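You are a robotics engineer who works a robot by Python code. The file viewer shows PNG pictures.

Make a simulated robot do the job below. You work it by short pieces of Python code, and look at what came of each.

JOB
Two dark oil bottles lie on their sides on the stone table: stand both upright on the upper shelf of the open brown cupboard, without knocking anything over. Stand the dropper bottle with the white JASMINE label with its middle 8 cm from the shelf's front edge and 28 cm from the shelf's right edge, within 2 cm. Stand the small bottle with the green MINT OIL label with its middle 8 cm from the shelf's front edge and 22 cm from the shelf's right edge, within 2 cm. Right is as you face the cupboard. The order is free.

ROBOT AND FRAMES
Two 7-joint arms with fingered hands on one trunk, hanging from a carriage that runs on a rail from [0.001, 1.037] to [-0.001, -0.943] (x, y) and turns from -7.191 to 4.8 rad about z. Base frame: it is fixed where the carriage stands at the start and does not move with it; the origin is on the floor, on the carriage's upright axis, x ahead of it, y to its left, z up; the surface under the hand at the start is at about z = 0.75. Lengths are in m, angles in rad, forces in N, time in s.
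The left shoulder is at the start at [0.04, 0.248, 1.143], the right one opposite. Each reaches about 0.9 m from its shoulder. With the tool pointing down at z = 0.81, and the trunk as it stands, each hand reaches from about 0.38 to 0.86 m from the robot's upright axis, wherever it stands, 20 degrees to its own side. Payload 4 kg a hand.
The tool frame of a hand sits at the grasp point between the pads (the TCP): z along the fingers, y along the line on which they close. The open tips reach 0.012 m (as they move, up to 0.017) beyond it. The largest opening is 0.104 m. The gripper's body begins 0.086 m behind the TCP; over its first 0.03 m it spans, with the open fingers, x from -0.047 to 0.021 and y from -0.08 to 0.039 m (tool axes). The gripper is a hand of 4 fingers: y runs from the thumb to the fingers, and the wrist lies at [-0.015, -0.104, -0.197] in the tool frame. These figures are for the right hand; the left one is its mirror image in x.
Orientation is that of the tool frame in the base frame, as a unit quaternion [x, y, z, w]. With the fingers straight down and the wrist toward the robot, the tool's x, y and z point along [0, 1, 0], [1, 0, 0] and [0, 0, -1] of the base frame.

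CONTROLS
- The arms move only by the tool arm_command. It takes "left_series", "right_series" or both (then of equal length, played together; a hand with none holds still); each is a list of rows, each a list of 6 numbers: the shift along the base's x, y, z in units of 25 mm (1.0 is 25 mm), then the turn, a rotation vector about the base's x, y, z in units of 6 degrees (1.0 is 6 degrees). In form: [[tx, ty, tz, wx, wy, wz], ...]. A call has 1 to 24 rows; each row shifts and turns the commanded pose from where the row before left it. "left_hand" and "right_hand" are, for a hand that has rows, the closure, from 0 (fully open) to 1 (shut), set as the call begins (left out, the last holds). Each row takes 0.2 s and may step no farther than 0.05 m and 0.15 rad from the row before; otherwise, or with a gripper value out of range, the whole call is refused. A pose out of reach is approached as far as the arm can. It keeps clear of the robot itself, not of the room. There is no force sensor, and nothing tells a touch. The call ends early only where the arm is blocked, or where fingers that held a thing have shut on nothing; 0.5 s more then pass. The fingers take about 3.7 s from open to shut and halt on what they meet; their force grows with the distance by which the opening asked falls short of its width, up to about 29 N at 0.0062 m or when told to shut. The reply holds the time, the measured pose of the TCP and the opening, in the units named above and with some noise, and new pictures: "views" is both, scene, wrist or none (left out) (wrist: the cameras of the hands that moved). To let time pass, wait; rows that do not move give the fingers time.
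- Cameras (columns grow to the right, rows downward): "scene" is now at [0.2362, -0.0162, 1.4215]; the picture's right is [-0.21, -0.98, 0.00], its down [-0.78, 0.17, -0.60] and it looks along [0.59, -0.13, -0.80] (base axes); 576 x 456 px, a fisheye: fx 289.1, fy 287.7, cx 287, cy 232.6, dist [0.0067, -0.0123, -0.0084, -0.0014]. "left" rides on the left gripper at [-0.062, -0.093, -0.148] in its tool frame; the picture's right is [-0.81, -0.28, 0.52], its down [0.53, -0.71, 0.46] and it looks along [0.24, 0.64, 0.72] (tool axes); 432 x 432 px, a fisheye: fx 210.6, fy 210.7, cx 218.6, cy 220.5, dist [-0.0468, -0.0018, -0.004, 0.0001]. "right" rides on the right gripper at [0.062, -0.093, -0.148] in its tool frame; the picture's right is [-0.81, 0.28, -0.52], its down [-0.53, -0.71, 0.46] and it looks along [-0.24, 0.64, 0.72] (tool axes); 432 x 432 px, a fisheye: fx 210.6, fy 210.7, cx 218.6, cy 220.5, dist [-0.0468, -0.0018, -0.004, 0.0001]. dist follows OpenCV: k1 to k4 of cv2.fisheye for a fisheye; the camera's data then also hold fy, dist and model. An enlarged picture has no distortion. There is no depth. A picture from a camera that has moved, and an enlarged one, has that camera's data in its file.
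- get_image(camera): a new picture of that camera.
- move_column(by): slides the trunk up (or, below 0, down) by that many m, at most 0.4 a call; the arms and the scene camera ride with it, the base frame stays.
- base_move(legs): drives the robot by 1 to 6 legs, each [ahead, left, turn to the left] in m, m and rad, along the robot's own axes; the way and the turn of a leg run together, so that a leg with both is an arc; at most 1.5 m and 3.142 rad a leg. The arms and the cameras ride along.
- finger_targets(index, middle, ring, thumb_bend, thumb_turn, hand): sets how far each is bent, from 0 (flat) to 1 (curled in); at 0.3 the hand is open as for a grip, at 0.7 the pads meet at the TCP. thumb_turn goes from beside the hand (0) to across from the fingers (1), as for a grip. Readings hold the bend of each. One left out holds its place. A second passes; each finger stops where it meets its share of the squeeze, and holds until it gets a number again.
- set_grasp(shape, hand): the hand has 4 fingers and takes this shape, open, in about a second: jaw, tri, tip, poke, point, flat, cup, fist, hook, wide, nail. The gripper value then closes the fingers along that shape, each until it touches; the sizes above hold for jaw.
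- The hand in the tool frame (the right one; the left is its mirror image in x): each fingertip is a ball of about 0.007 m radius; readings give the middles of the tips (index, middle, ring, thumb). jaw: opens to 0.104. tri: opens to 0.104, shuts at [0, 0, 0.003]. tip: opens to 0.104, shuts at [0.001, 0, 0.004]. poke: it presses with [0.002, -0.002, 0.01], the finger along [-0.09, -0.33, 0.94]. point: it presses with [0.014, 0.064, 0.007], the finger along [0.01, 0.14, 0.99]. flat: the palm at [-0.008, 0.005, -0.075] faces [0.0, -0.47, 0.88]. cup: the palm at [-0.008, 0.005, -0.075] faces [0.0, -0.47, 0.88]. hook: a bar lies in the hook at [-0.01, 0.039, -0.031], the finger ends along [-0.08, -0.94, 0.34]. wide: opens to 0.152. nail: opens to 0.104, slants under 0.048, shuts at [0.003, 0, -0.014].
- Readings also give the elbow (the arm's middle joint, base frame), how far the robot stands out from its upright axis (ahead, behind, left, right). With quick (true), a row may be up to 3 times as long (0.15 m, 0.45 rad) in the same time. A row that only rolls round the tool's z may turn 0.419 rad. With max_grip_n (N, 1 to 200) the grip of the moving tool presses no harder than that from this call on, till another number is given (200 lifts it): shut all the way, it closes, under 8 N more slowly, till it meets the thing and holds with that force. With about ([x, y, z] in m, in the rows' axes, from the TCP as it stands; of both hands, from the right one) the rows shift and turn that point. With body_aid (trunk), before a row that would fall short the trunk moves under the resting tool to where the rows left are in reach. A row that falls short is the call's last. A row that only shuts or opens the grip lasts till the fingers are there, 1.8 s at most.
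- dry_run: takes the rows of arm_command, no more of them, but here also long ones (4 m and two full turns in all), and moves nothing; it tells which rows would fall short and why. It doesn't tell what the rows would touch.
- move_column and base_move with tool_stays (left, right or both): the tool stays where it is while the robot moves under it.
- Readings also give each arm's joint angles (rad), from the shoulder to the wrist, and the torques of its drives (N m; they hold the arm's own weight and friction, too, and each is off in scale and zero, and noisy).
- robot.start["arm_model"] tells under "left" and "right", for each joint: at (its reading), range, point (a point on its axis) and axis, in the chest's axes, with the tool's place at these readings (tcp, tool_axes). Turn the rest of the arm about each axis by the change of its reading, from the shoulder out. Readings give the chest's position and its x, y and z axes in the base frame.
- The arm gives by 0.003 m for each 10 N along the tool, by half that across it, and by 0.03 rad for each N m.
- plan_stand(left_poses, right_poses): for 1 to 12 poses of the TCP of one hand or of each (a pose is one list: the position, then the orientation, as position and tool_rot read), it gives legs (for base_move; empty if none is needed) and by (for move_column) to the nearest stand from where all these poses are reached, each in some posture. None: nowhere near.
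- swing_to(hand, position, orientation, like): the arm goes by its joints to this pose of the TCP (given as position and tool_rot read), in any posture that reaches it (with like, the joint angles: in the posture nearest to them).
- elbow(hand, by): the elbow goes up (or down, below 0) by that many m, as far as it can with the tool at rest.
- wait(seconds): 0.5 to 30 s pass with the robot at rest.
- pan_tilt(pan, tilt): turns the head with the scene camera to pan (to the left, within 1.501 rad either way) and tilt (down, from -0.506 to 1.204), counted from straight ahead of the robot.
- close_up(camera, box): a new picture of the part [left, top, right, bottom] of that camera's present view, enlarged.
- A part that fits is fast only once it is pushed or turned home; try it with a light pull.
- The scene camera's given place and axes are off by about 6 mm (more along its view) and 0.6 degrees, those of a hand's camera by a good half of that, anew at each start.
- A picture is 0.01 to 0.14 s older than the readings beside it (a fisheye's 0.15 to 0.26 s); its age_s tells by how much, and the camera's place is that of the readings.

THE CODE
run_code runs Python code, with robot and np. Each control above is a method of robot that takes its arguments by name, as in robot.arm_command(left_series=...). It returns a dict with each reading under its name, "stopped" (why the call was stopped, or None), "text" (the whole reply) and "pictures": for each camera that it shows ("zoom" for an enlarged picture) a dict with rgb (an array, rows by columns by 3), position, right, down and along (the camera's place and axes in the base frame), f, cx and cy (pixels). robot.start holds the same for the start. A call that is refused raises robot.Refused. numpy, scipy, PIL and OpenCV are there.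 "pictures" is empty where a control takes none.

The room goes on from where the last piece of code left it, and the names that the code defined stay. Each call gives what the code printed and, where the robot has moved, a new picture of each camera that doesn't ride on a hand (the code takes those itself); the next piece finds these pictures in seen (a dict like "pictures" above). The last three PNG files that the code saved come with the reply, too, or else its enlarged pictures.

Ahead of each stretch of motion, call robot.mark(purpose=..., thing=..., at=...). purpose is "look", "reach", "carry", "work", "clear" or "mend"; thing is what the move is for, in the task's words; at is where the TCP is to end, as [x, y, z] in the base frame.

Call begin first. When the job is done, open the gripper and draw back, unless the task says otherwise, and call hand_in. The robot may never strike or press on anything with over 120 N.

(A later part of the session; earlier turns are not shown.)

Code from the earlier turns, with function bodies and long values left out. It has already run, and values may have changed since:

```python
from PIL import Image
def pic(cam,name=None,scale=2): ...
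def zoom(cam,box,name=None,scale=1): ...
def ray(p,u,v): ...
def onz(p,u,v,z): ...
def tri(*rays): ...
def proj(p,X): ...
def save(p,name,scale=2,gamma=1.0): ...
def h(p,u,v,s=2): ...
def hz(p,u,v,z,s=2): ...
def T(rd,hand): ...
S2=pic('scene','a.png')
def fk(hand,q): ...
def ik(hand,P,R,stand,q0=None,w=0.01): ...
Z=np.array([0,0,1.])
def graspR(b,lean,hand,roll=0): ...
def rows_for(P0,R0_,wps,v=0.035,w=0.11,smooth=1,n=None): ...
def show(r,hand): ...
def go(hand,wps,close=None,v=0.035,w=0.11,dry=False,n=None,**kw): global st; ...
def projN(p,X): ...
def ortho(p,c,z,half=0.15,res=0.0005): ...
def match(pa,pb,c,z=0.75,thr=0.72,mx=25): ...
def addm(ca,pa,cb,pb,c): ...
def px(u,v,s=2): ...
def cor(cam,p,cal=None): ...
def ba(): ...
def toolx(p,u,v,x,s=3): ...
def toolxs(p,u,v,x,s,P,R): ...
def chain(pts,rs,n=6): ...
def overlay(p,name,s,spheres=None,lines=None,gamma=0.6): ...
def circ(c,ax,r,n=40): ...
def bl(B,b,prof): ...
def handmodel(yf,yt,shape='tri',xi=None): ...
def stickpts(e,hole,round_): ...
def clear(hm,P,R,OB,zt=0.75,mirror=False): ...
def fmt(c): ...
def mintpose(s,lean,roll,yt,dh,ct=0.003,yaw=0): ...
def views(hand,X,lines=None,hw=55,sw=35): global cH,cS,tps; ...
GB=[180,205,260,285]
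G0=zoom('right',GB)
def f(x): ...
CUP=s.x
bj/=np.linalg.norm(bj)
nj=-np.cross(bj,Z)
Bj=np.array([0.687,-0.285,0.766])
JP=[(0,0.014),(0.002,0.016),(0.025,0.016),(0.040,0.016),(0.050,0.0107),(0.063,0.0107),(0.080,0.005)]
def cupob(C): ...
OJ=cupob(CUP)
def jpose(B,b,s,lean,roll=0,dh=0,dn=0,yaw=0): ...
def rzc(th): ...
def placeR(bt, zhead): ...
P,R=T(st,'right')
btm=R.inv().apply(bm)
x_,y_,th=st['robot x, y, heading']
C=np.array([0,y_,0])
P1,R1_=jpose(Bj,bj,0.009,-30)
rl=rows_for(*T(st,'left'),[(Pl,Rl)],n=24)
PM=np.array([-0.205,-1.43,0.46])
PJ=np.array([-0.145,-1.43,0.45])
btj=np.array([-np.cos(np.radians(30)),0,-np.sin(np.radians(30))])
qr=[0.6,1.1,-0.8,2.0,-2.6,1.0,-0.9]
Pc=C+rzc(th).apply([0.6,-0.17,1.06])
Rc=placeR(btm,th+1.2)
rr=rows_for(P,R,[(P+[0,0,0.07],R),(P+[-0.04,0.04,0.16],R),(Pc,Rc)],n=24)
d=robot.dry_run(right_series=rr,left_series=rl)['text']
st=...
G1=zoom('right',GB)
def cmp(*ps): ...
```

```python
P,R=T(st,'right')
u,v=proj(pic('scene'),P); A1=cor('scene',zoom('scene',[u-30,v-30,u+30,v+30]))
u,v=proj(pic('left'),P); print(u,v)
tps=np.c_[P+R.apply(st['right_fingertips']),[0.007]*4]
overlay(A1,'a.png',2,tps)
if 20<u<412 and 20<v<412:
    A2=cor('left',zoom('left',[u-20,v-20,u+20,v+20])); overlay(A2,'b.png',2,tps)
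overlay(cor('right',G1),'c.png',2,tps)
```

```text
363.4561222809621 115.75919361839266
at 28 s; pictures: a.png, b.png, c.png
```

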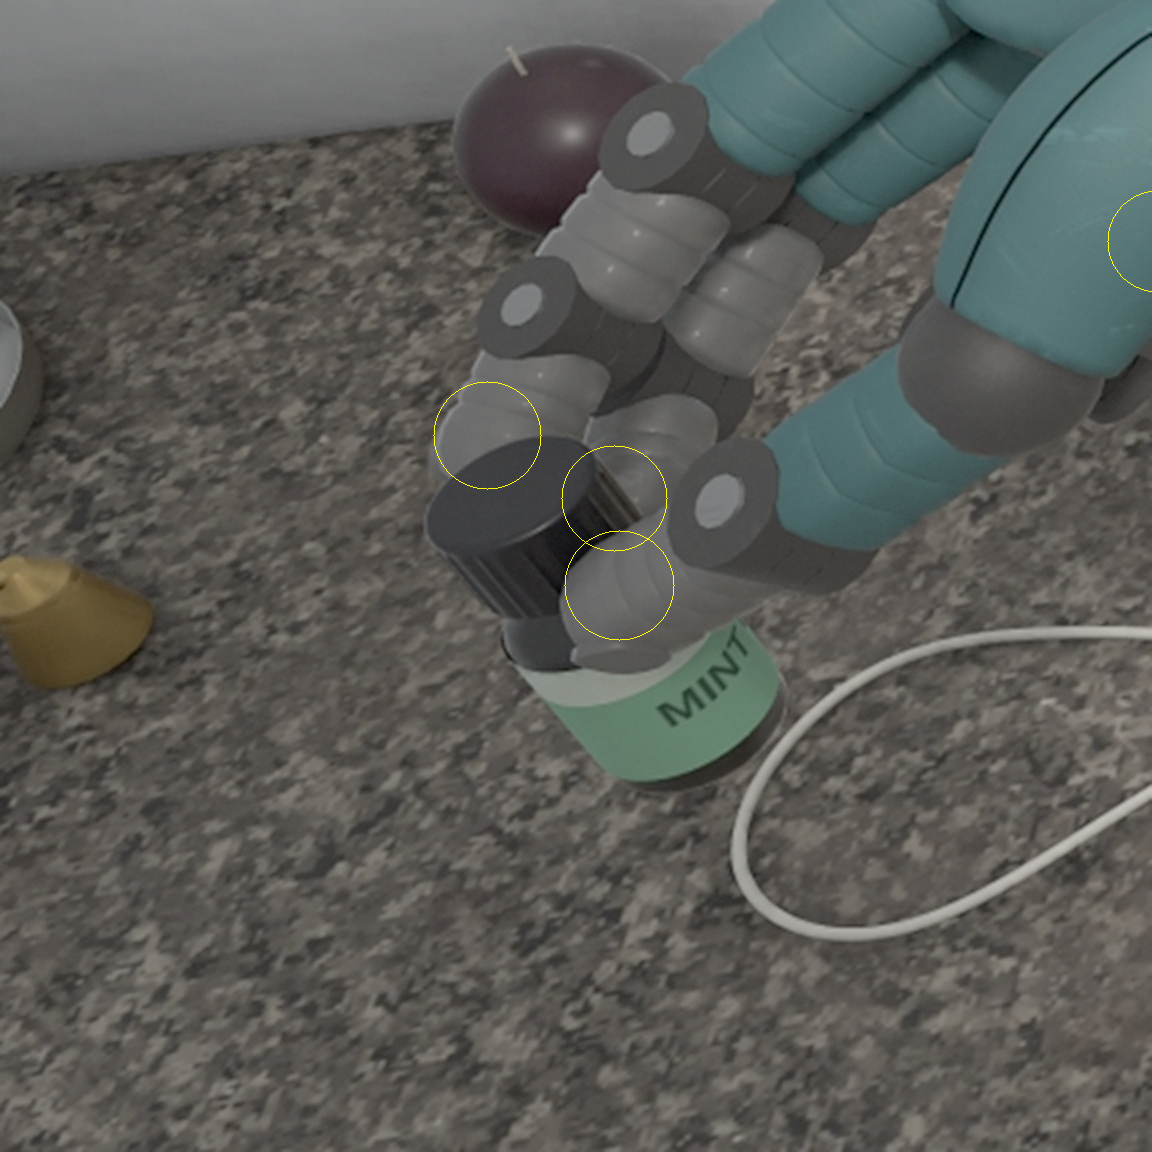

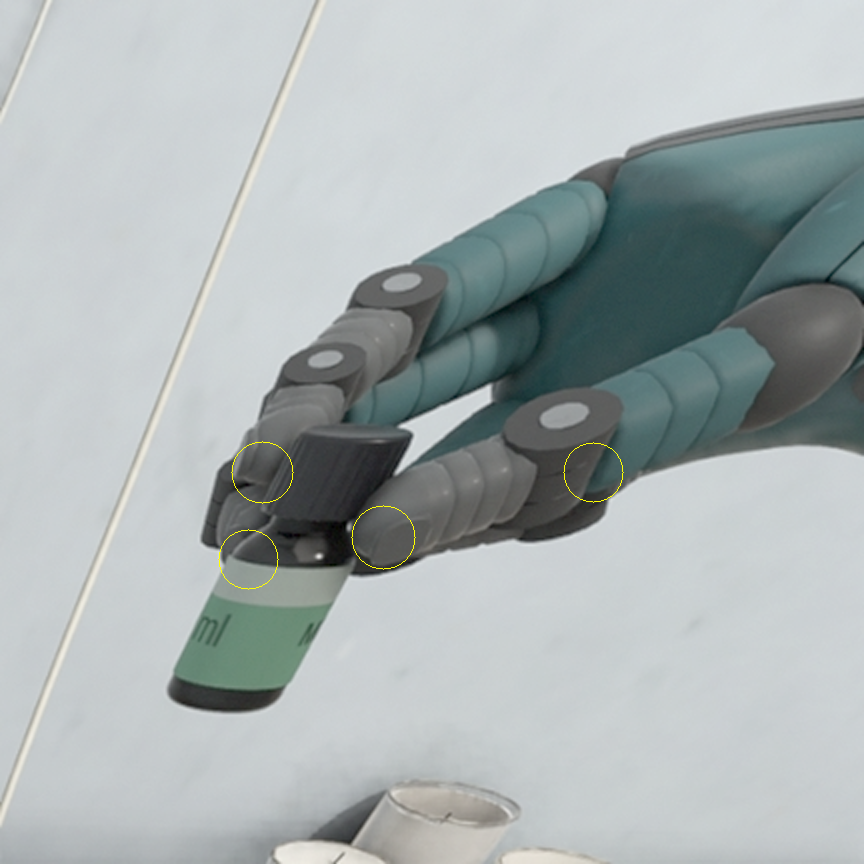

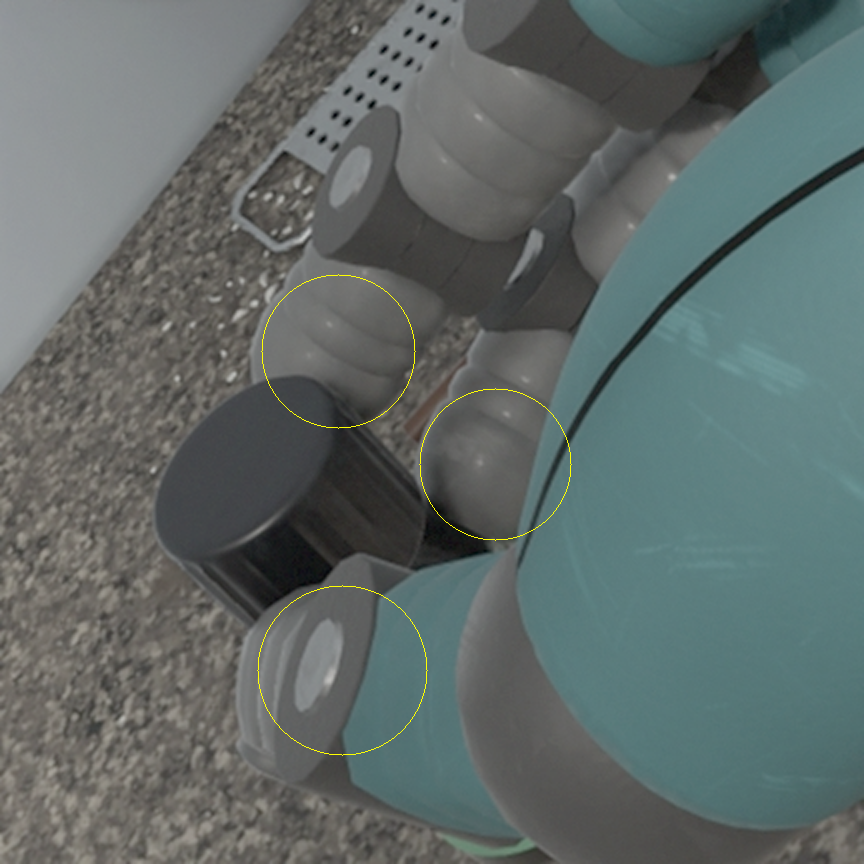

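```python
top,e=tri(h(A1,511,497),h(A2,358,433)); print('top',R.inv().apply(top-P),e)
print('top3',R.inv().apply(tri(h(A1,511,497),h(A2,358,433),h(cor('right',G1),247,468))[0]-P))
def plane(p,a,b):
    return np.cross(h(p,*a)[1],h(p,*b)[1])/np.linalg.norm(np.cross(h(p,*a)[1],h(p,*b)[1]))
n1=plane(A1,(511,497),(690,716)); n2=plane(A2,(358,433),(228,683)); ax=np.cross(n1,n2); ax/=np.linalg.norm(ax)*np.sign(ax[2]); print(ax,R.inv().apply(ax))
robot.mark(purpose='reach',thing='dropper bottle with the white JASMINE label',at=list(map(float,P1)))
st=robot.base_move(legs=[[0,0,-1.3]]); show(st,'right')
G2=zoom('right',GB); cmp(G0,G1,G2)
```

```text
top [ 0.0147 -0.0036  0.0015] [0.0028 0.0028]
top3 [ 0.0141 -0.0031  0.0013]
[0.0642 0.0305 0.9975] [ 0.9287  0.0015 -0.3707]
stopped None t 36.0 pos [0.4827, -0.0324, 1.0603] rot [0.771, 0.296, 0.509, -0.241] gap 0.0107
 bend [0.64, 0.65, 1.0, 0.67, 1.0] tips [[0.0079, 0.0133, 0.0039], [-0.0093, 0.0127, 0.0039], [-0.0245, -0.0037, -0.0658], [-0.0009, -0.0141, 0.0023]]
 q [1.114, 1.218, -1.108, 2.082, -2.286, 0.532, -1.114] elbow [-0.0549, -0.209, 1.0944] chest [0.0002, 0.3541, 1.1427]
at 36 s; pictures: scene, c.png
```

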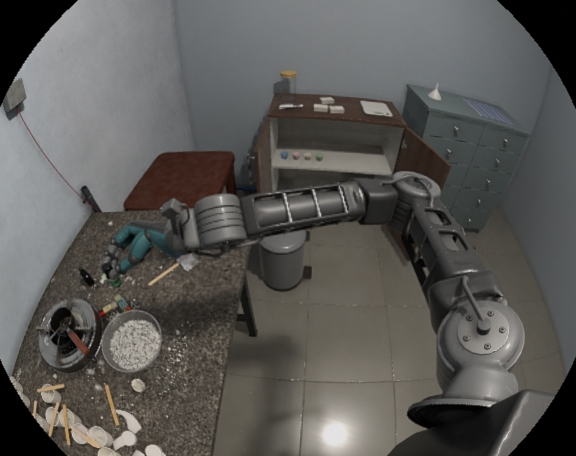

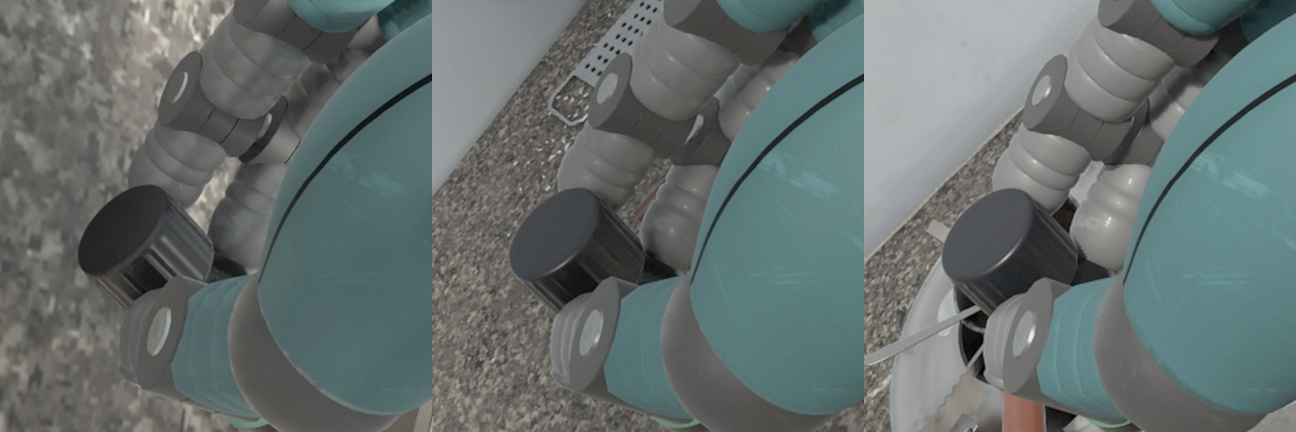

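```python
Zc2=cor('scene',zoom('scene',[250,70,430,250])); save(Zc2,'a.png',2,0.7)
x_,y_,th=st['robot x, y, heading']
def leg_to(y):
    x_,y_,th=st['robot x, y, heading']; d=rzc(-th).apply([0.001*(y-y_),y-y_,0]); return [float(d[0]),float(d[1]),0]
st=robot.base_move(legs=[leg_to(-0.29)]); show(st,'left'); print(st['robot x, y, heading'])
Zc3=cor('scene',zoom('scene',[235,90,475,330])); save(Zc3,'b.png',2,0.7)
G3=zoom('right',GB); cmp(G1,G2,G3)
```

```text
stopped None t 43.2 pos [0.6267, -0.2922, 1.0005] rot [0.897, 0.357, -0.243, 0.098] gap 0.1039
 bend [0.3, 0.3, 0.3, 0.3, 0.97] tips [[-0.0064, 0.0575, 0.0029], [0.0112, 0.0587, 0.0042], [0.0281, 0.0597, -0.0005], [-0.0001, -0.0589, 0.0014]]
 q [0.871, 0.892, -0.534, 1.632, 1.566, -1.318, 0.227] elbow [0.3961, 0.0766, 1.0266] chest [0.0003, -0.2891, 1.1419]
[-0.0003, -0.2892, -0.396]
at 43 s; pictures: scene, a.png, b.png, c.png
```

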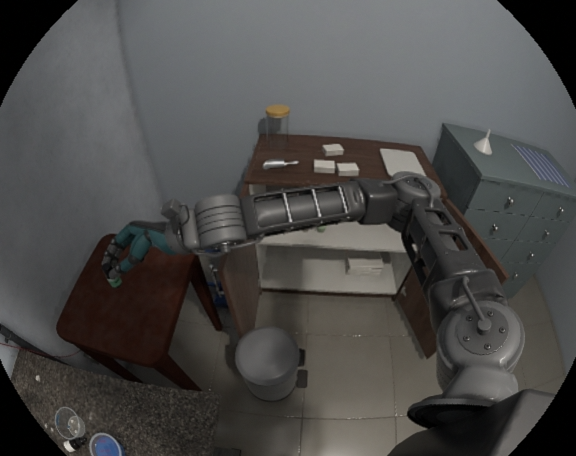

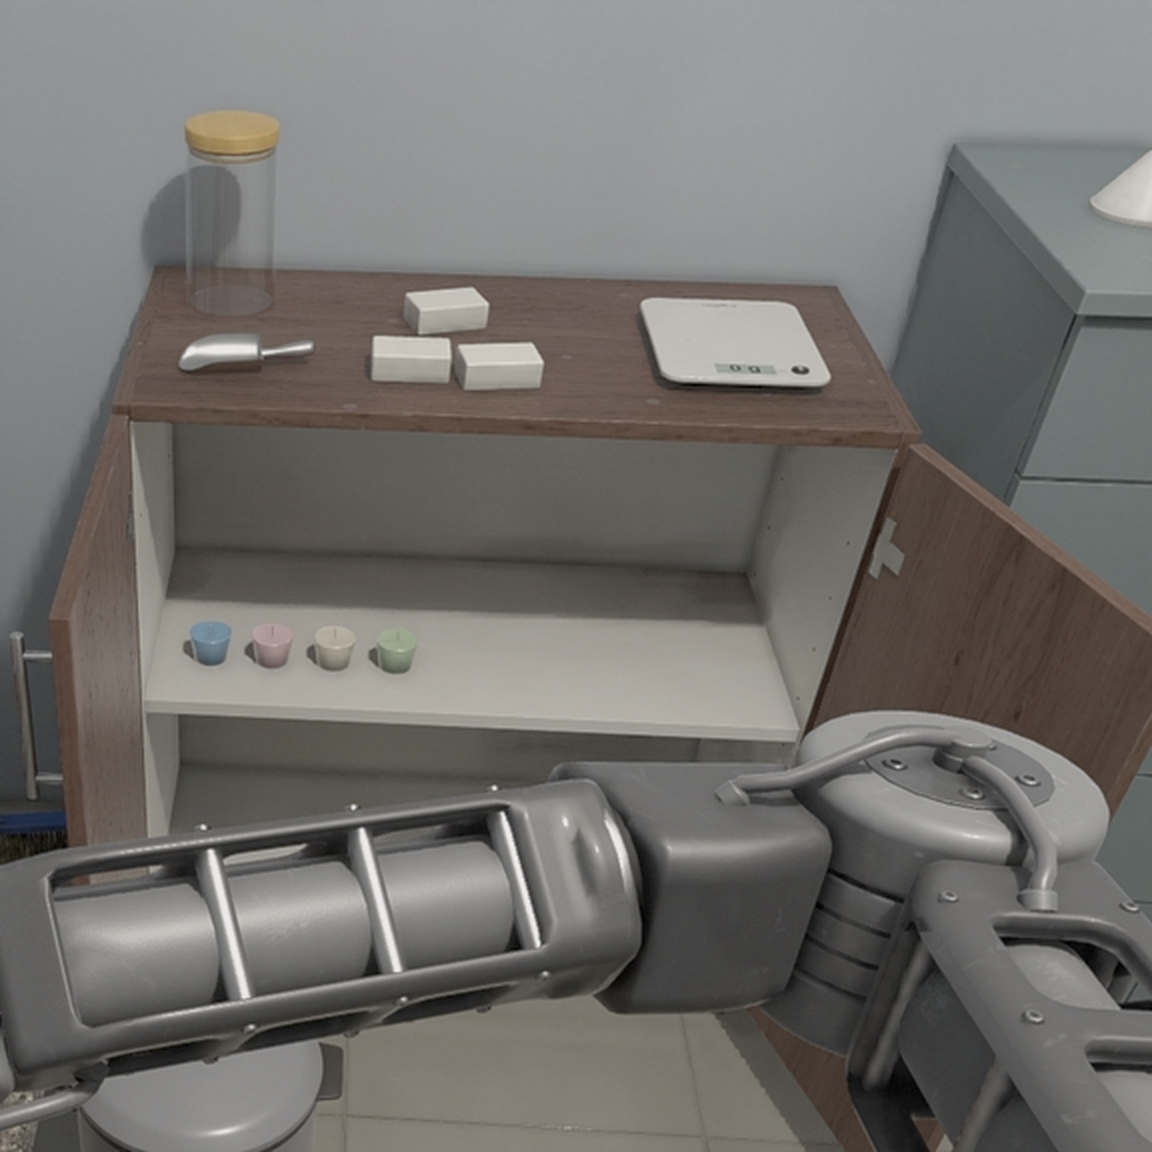

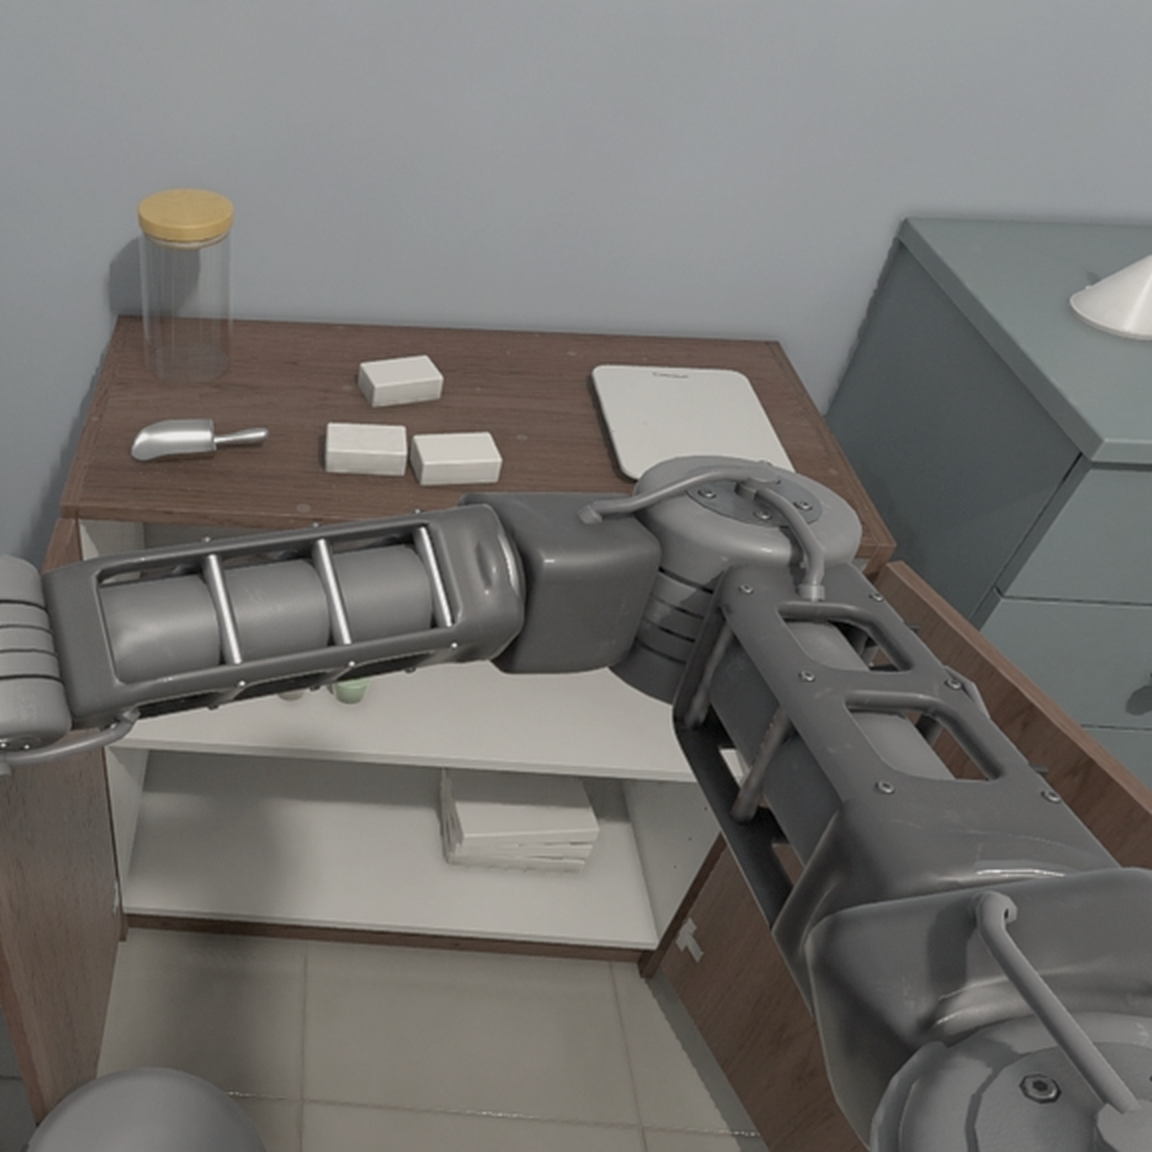

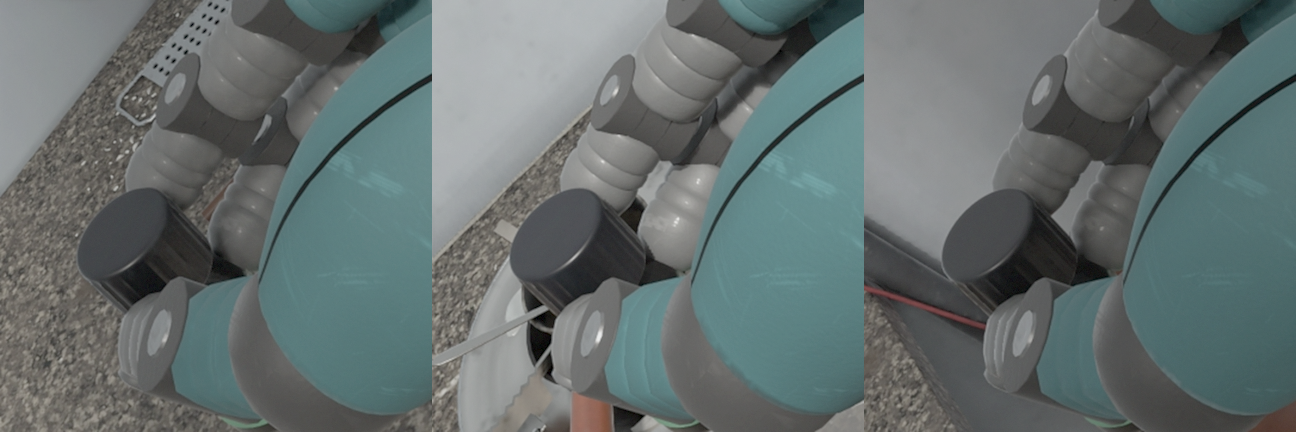

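```python
st=robot.pan_tilt(pan=0.3,tilt=0.95)
st=robot.set_grasp(shape='tip',hand='left')
P1,R1_=jpose(Bj,bj,0.009,-30)
H1=P1-R1_.apply([0,0,0.055])-bj*0.005
OJ['black']=np.vstack([circ([0.81,-0.163,z],Z,0.016,20) for z in np.linspace(0.76,0.84,9)]); OJ['pot']=circ([0.77,0.02,0.86],Z,0.055)
print(fmt(clear(handmodel(0.028,-0.028,'tip'),P1,R1_,OJ,mirror=True)))
go('left',[(H1,R1_)],dry=True)
go('left',[(H1,R1_)],close=0.59,v=0.022)
LJ=bl(Bj,bj,JP)+[circ(CUP[:3],Z,CUP[3])]
views('left',[0.68,-0.295,0.785],LJ,hw=60,sw=45)
```

```text
rim:5.0 wall:6.1 tub:77.7 lighter:30.2 black:65.9 pot:81.2 table:8.9
7 every row is in reach
left fingertips at the last pose, as now bent (base frame): [[0.743, -0.309, 0.814], [0.725, -0.245, 0.849], [0.734, -0.229, 0.847], [0.665, -0.225, 0.815]]
stopped None t 48.7 pos [0.7055, -0.2676, 0.8161] rot [0.896, 0.357, -0.244, 0.097] gap 0.041
 bend [0.53, 0.93, 0.95, 0.54, 1.0] tips [[0.0006, 0.029, 0.0044], [0.0095, -0.0032, -0.0473], [0.0255, -0.0072, -0.0546], [0.0004, -0.0297, 0.0024]]
 q [0.773, 0.698, -0.564, 1.112, 1.55, -1.169, -0.274] elbow [0.3904, 0.0263, 0.9762] chest [-0.0001, -0.2891, 1.1419]
 err [ 0.0001  0.0001 -0.0006] [-0.2982  0.3484  0.1437]
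at 49 s; pictures: scene, a.png, b.png
```

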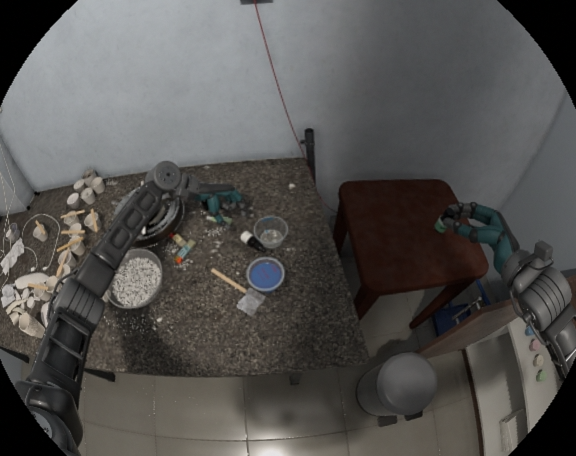

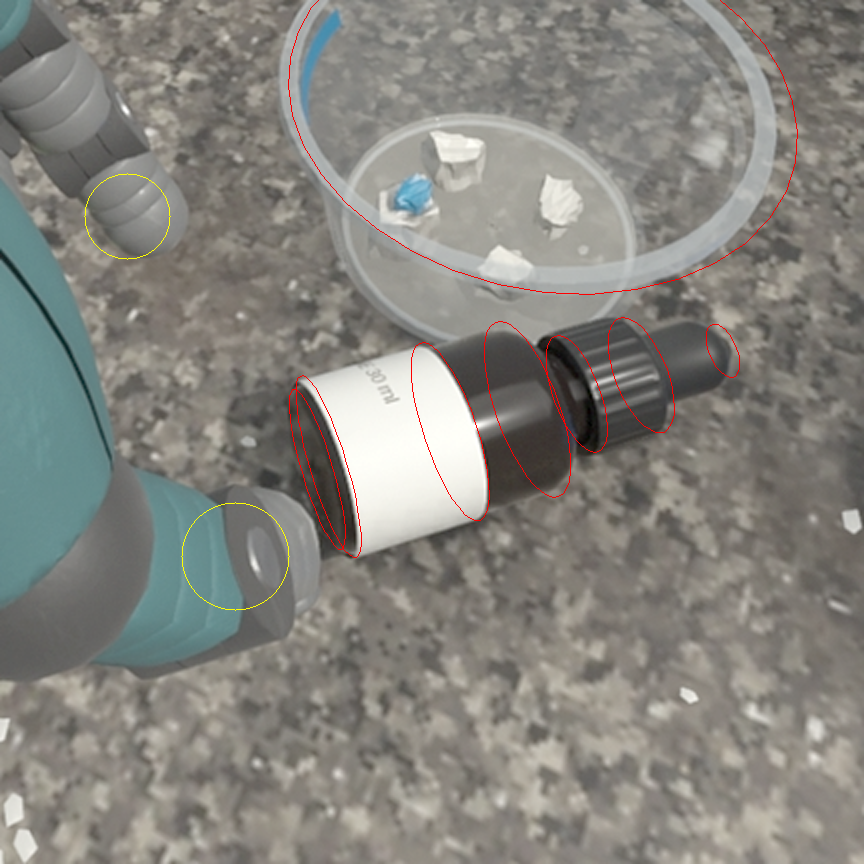

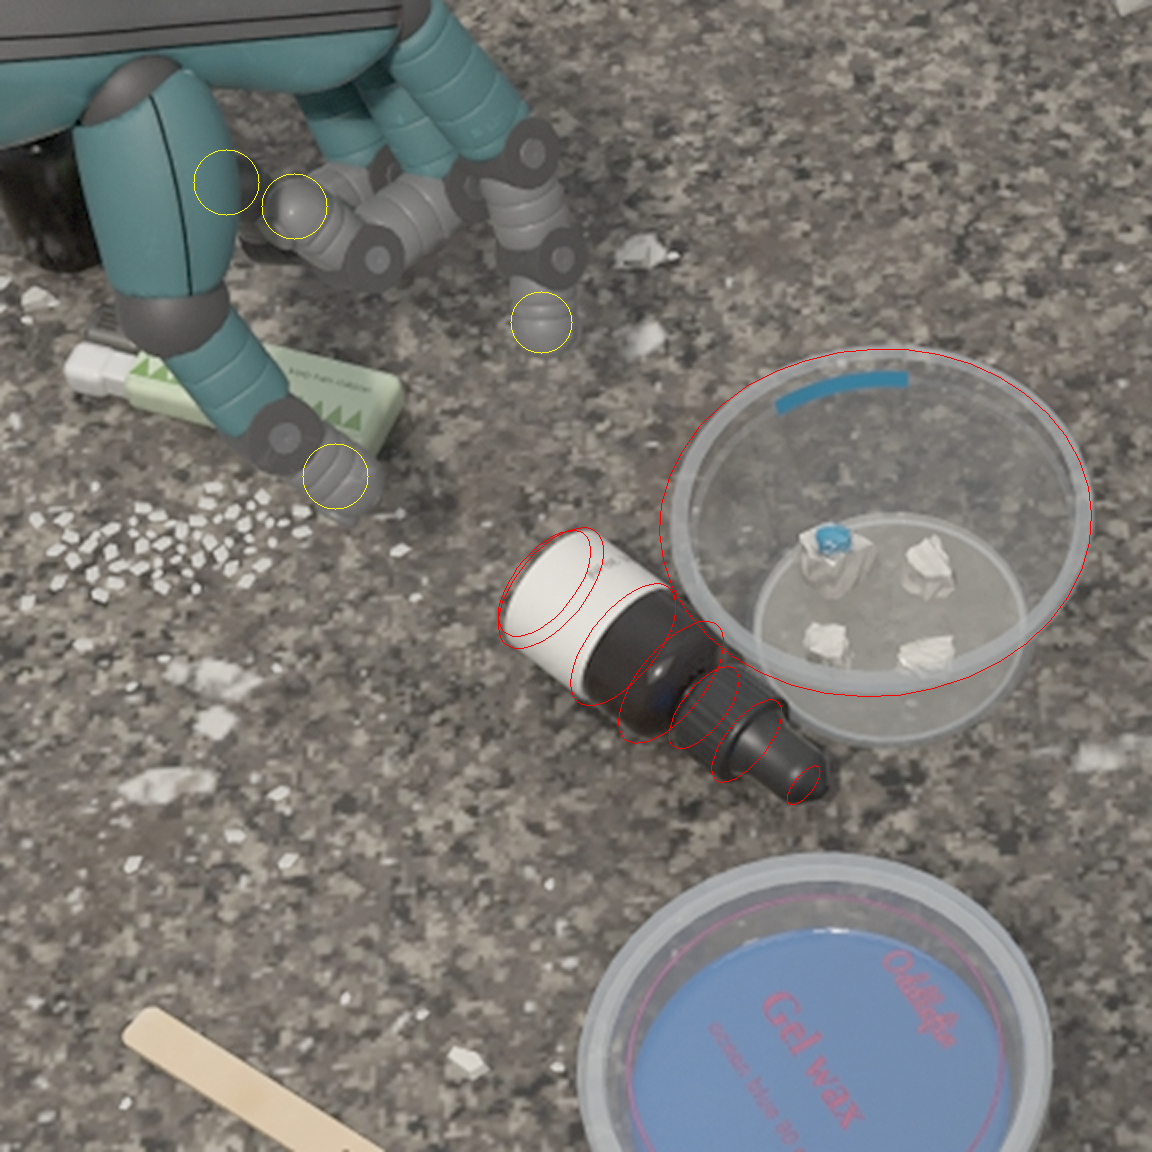

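```python
P1b=P1+nj*0.0003-Z*0.001
go('left',[(P1b,R1_)],v=0.012)
st=robot.arm_command(left_series=[[0]*6],left_hand=1,max_grip_n=10); show(st,'left')
views('left',[0.68,-0.295,0.775],LJ,hw=60,sw=45)
```

```text
stopped None t 51.3 pos [0.683, -0.2894, 0.7686] rot [0.9, 0.355, -0.237, 0.094] gap 0.041
 bend [0.53, 0.93, 0.95, 0.54, 1.0] tips [[0.0006, 0.029, 0.0044], [0.0095, -0.0032, -0.0473], [0.0255, -0.0072, -0.0546], [0.0004, -0.0297, 0.0024]]
 q [0.7, 0.681, -0.613, 1.152, 1.536, -1.065, -0.278] elbow [0.38, 0.0265, 0.9571] chest [-0.0001, -0.2893, 1.1415]
 err [0.0011 0.0008 0.0006] [ 0.2849 -0.3814 -0.2314]
stopped None t 52.8 pos [0.6828, -0.289, 0.7683] rot [0.9, 0.354, -0.237, 0.094] gap 0.0238
 bend [0.62, 0.97, 0.98, 0.59, 1.0] tips [[0.0008, 0.0167, 0.0044], [0.0092, -0.0031, -0.0527], [0.0243, -0.0066, -0.0615], [-0.0003, -0.0218, 0.0032]]
 q [0.7, 0.681, -0.613, 1.154, 1.536, -1.065, -0.278] elbow [0.38, 0.0277, 0.957] chest [-0.0001, -0.2892, 1.1415]
at 53 s; pictures: scene, a.png, b.png
```

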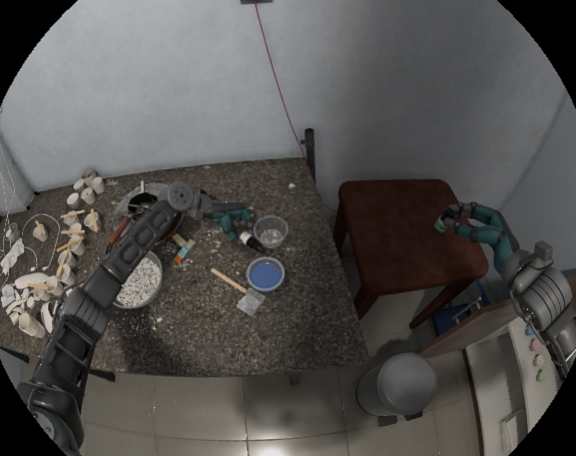

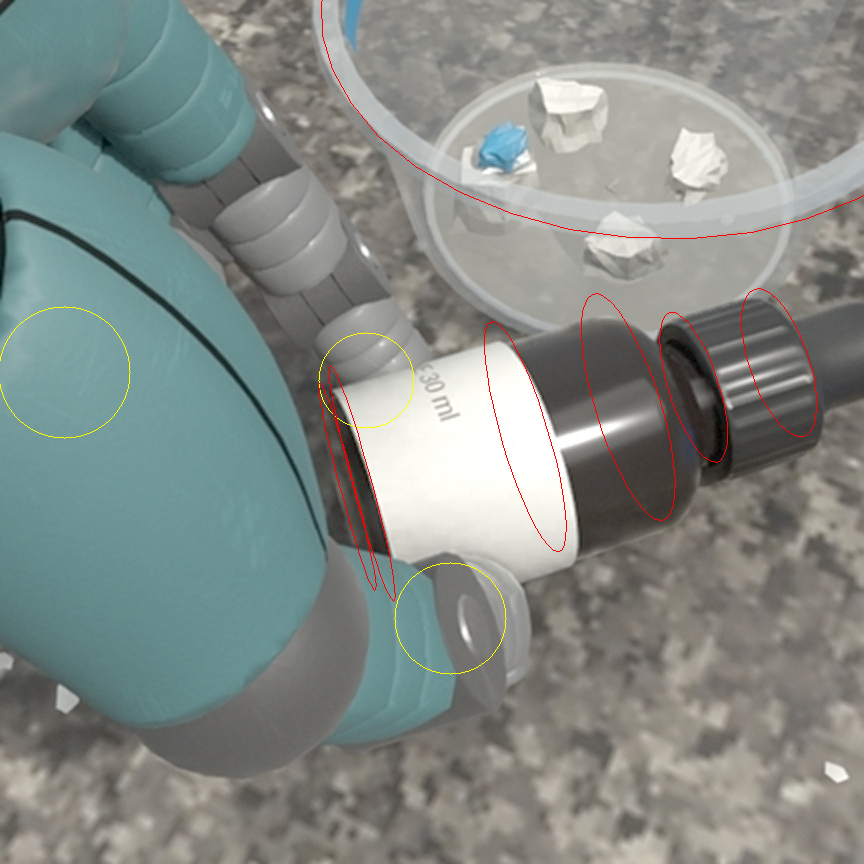

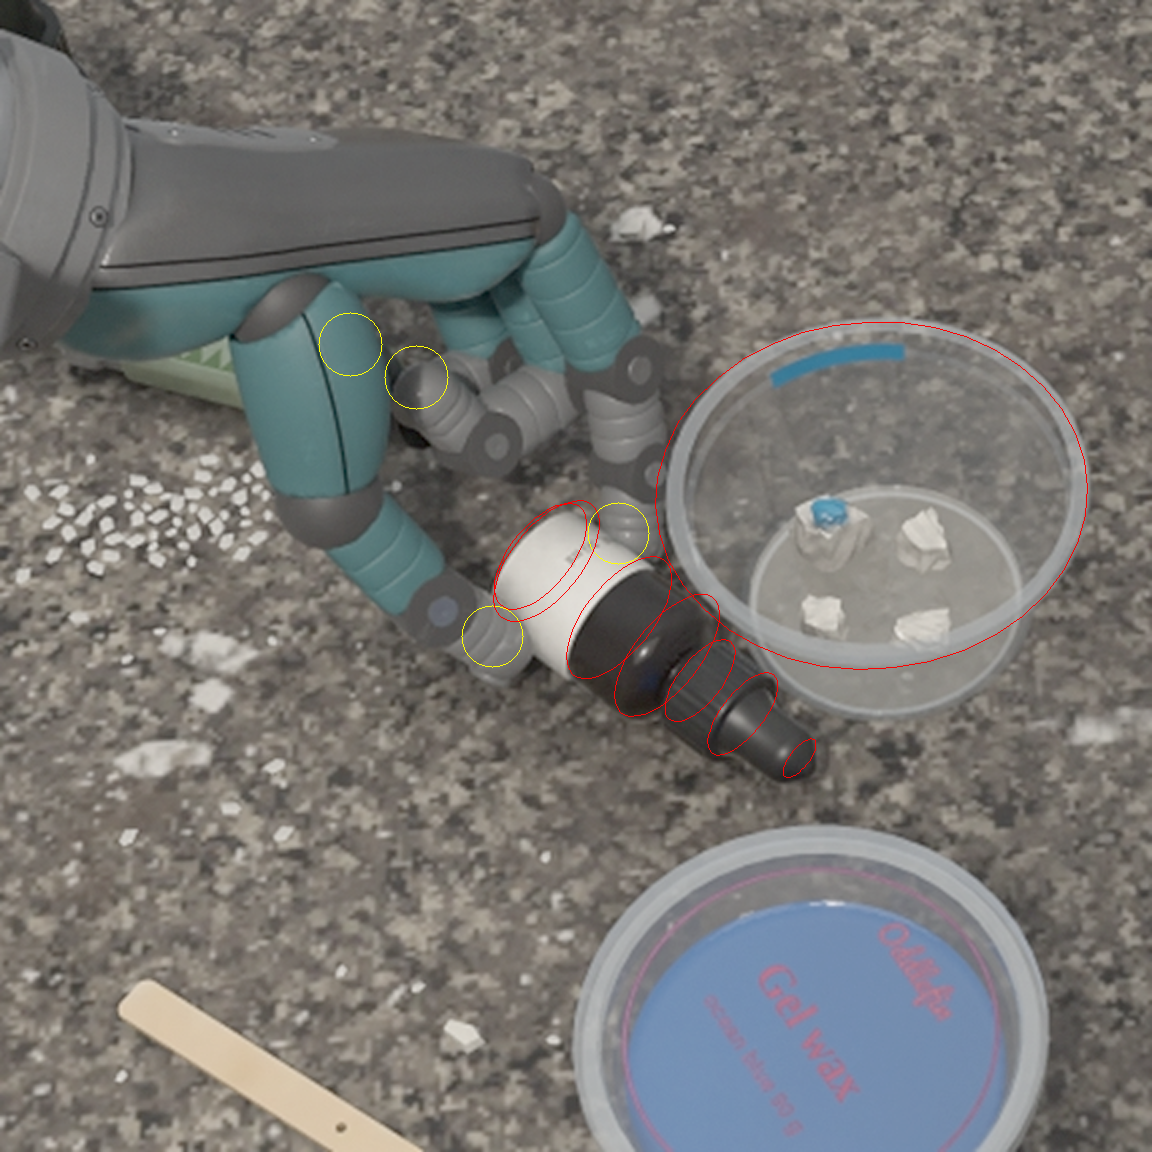

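```python
P,R=T(st,'left')
cS2=cor('scene',S2); print('pot',[hz(cS2,u,v,0.857) for u,v in [(624,457),(678,457),(650,435),(650,482)]])
pc=np.mean([hz(cS2,u,v,0.857) for u,v in [(624,457),(678,457),(650,435),(650,482)]],0); OJ['pot']=circ(pc,Z,0.04)
D=-0.038*bj-0.055*nj
print(fmt(clear(handmodel(0.058,-0.06,'tri'),P+D,R,OJ,mirror=True)))
robot.mark(purpose='carry',thing='dropper bottle with the white JASMINE label',at=list(map(float,P+D)))
go('left',[(P+0.2*D+Z*0.004,R),(P+0.8*D+Z*0.004,R),(P+D,R)],v=0.01)
views('left',P+D+bj*0.02,bl(Bj+D,bj,JP),hw=60,sw=45)
```

```text
pot [array([0.753 , 0.0515, 0.857 ]), array([ 0.7678, -0.0194,  0.857 ]), array([0.8009, 0.0222, 0.857 ]), array([0.717 , 0.0126, 0.857 ])]
rim:45.8 wall:46.7 tub:114.6 lighter:14.6 black:51.4 pot:47.8 table:3.7
stopped None t 54.8 pos [0.6707, -0.2226, 0.768] rot [0.9, 0.354, -0.237, 0.094] gap 0.0242
 bend [0.61, 1.0, 1.0, 0.59, 1.0] tips [[0.0008, 0.0167, 0.0044], [0.0087, -0.0019, -0.0587], [0.0254, -0.0051, -0.066], [-0.0003, -0.0218, 0.0032]]
 q [0.586, 0.806, -0.529, 1.23, 1.623, -1.094, -0.346] elbow [0.3584, 0.0714, 0.9604] chest [-0.0001, -0.2892, 1.1415]
 err [-0.002   0.0003 -0.0003] [0. 0. 0.]
at 55 s; pictures: scene, a.png, b.png
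```

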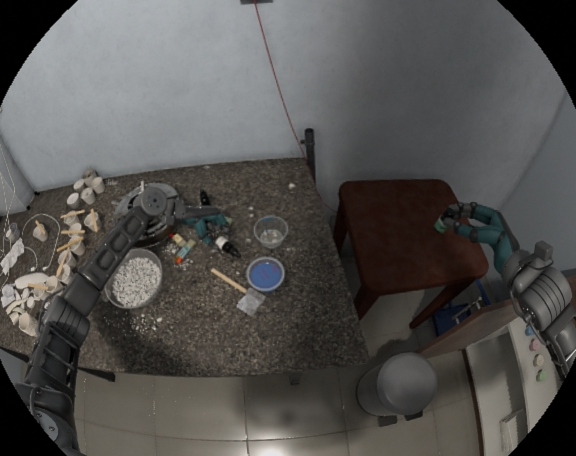

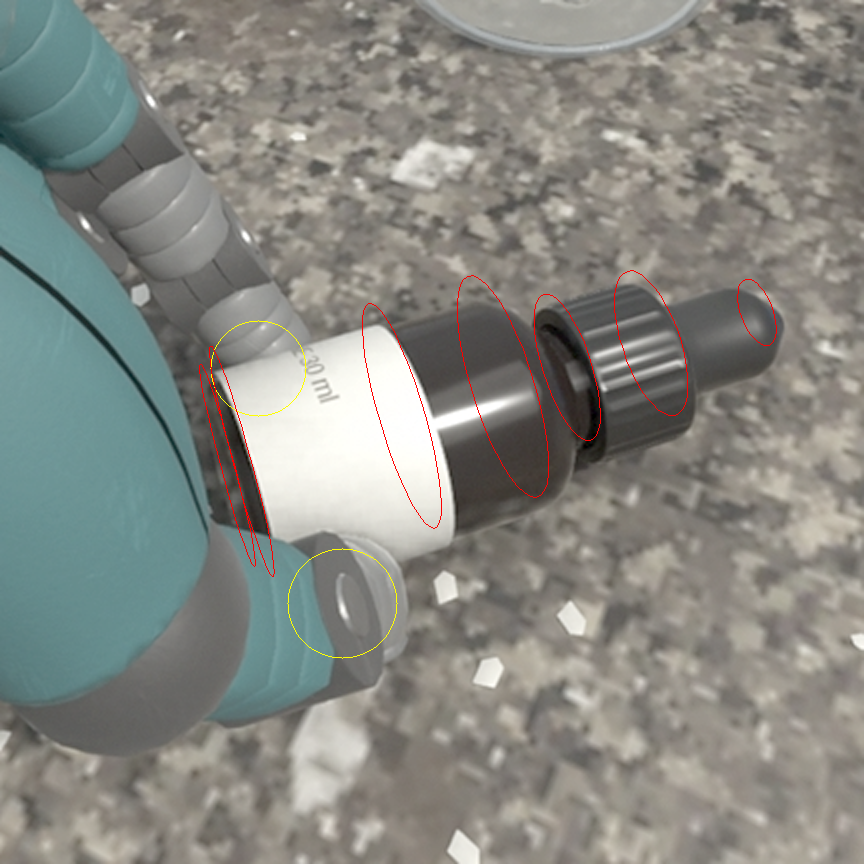

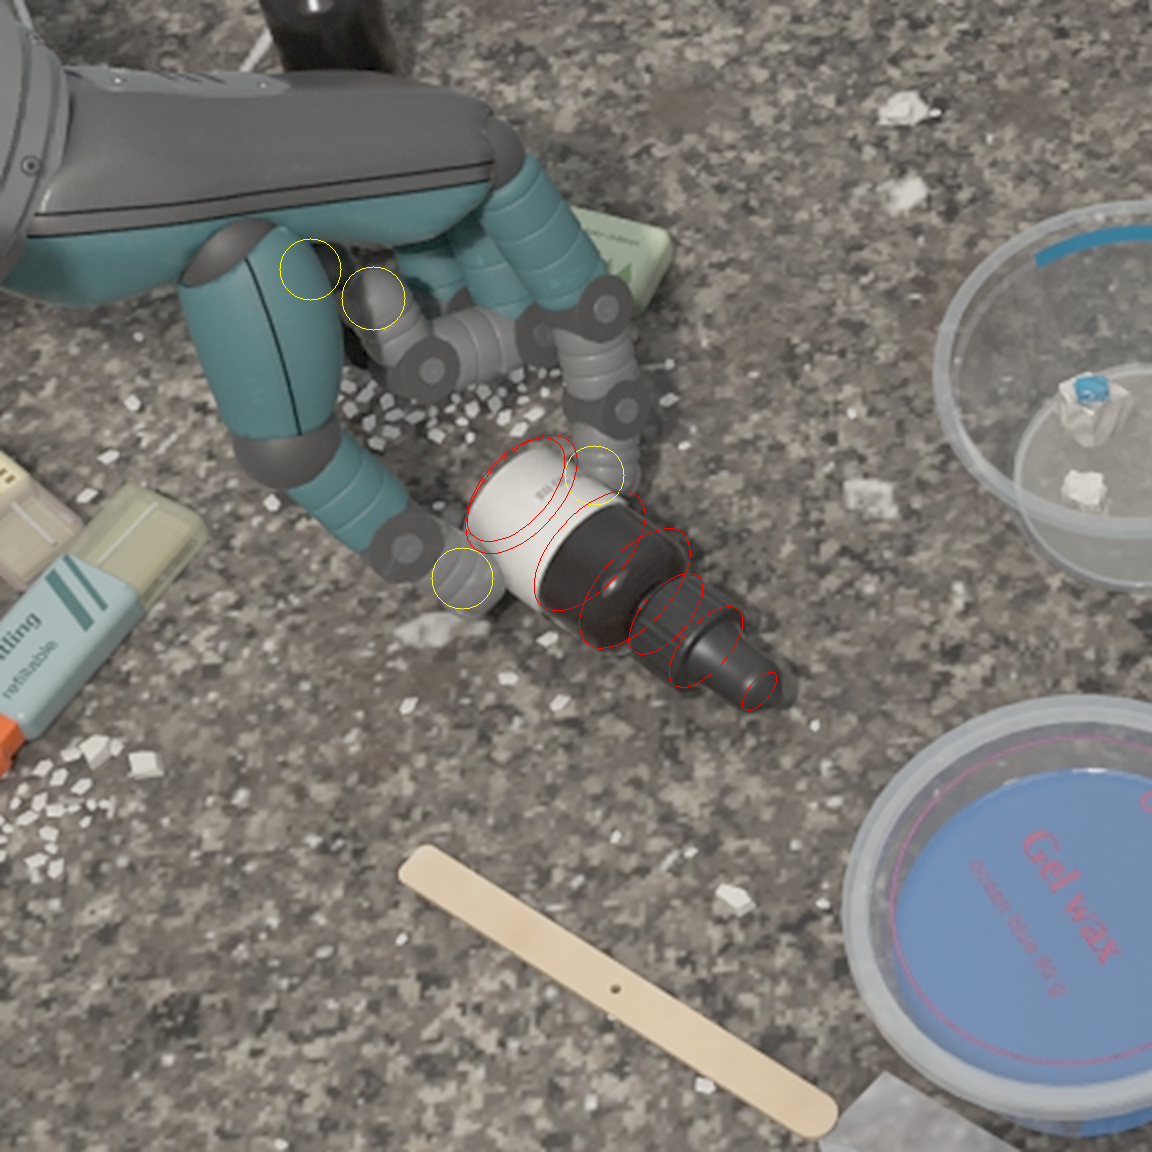

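```python
B2=Bj+D
P2,R2_=jpose(B2,bj,0.029,28)
robot.mark(purpose='reach',thing='dropper bottle with the white JASMINE label',at=list(map(float,P2)))
P,R=T(st,'left')
rows=[[0]*6]*3+rows_for(P,R,[(P+Z*0.02,R),(P2+Z*0.042,R2_)],v=0.012,w=0.12)
st=robot.arm_command(left_series=rows,left_hand=0.45); show(st,'left')
st=robot.set_grasp(shape='tri',hand='left'); show(st,'left')
views('left',B2+bj*0.035+Z*0.01,bl(B2,bj,JP),hw=60,sw=45)
```

```text
stopped None t 59.4 pos [0.6551, -0.2433, 0.8115] rot [0.902, 0.36, 0.223, -0.087] gap 0.0599
 bend [0.47, 0.93, 0.95, 0.47, 1.0] tips [[-0.0006, 0.0366, 0.005], [0.0088, -0.0039, -0.0481], [0.0249, -0.0068, -0.0559], [0.0003, -0.0371, 0.0031]]
 q [0.613, 0.897, -0.815, 1.895, 0.4, -1.18, 0.269] elbow [0.3577, 0.0894, 0.9749] chest [-0.0001, -0.2892, 1.1415]
stopped None t 60.3 pos [0.6552, -0.243, 0.8113] rot [0.902, 0.36, 0.223, -0.087] gap 0.0947
 bend [0.32, 0.34, 0.95, 0.34, 0.98] tips [[-0.0088, 0.0542, 0.0043], [0.0097, 0.0543, 0.0041], [0.0249, -0.0068, -0.0559], [0.0006, -0.0595, 0.0018]]
 q [0.613, 0.899, -0.815, 1.894, 0.403, -1.18, 0.269] elbow [0.3577, 0.0894, 0.9749] chest [-0.0001, -0.2892, 1.1415]
at 61 s; pictures: scene, a.png, b.png
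```

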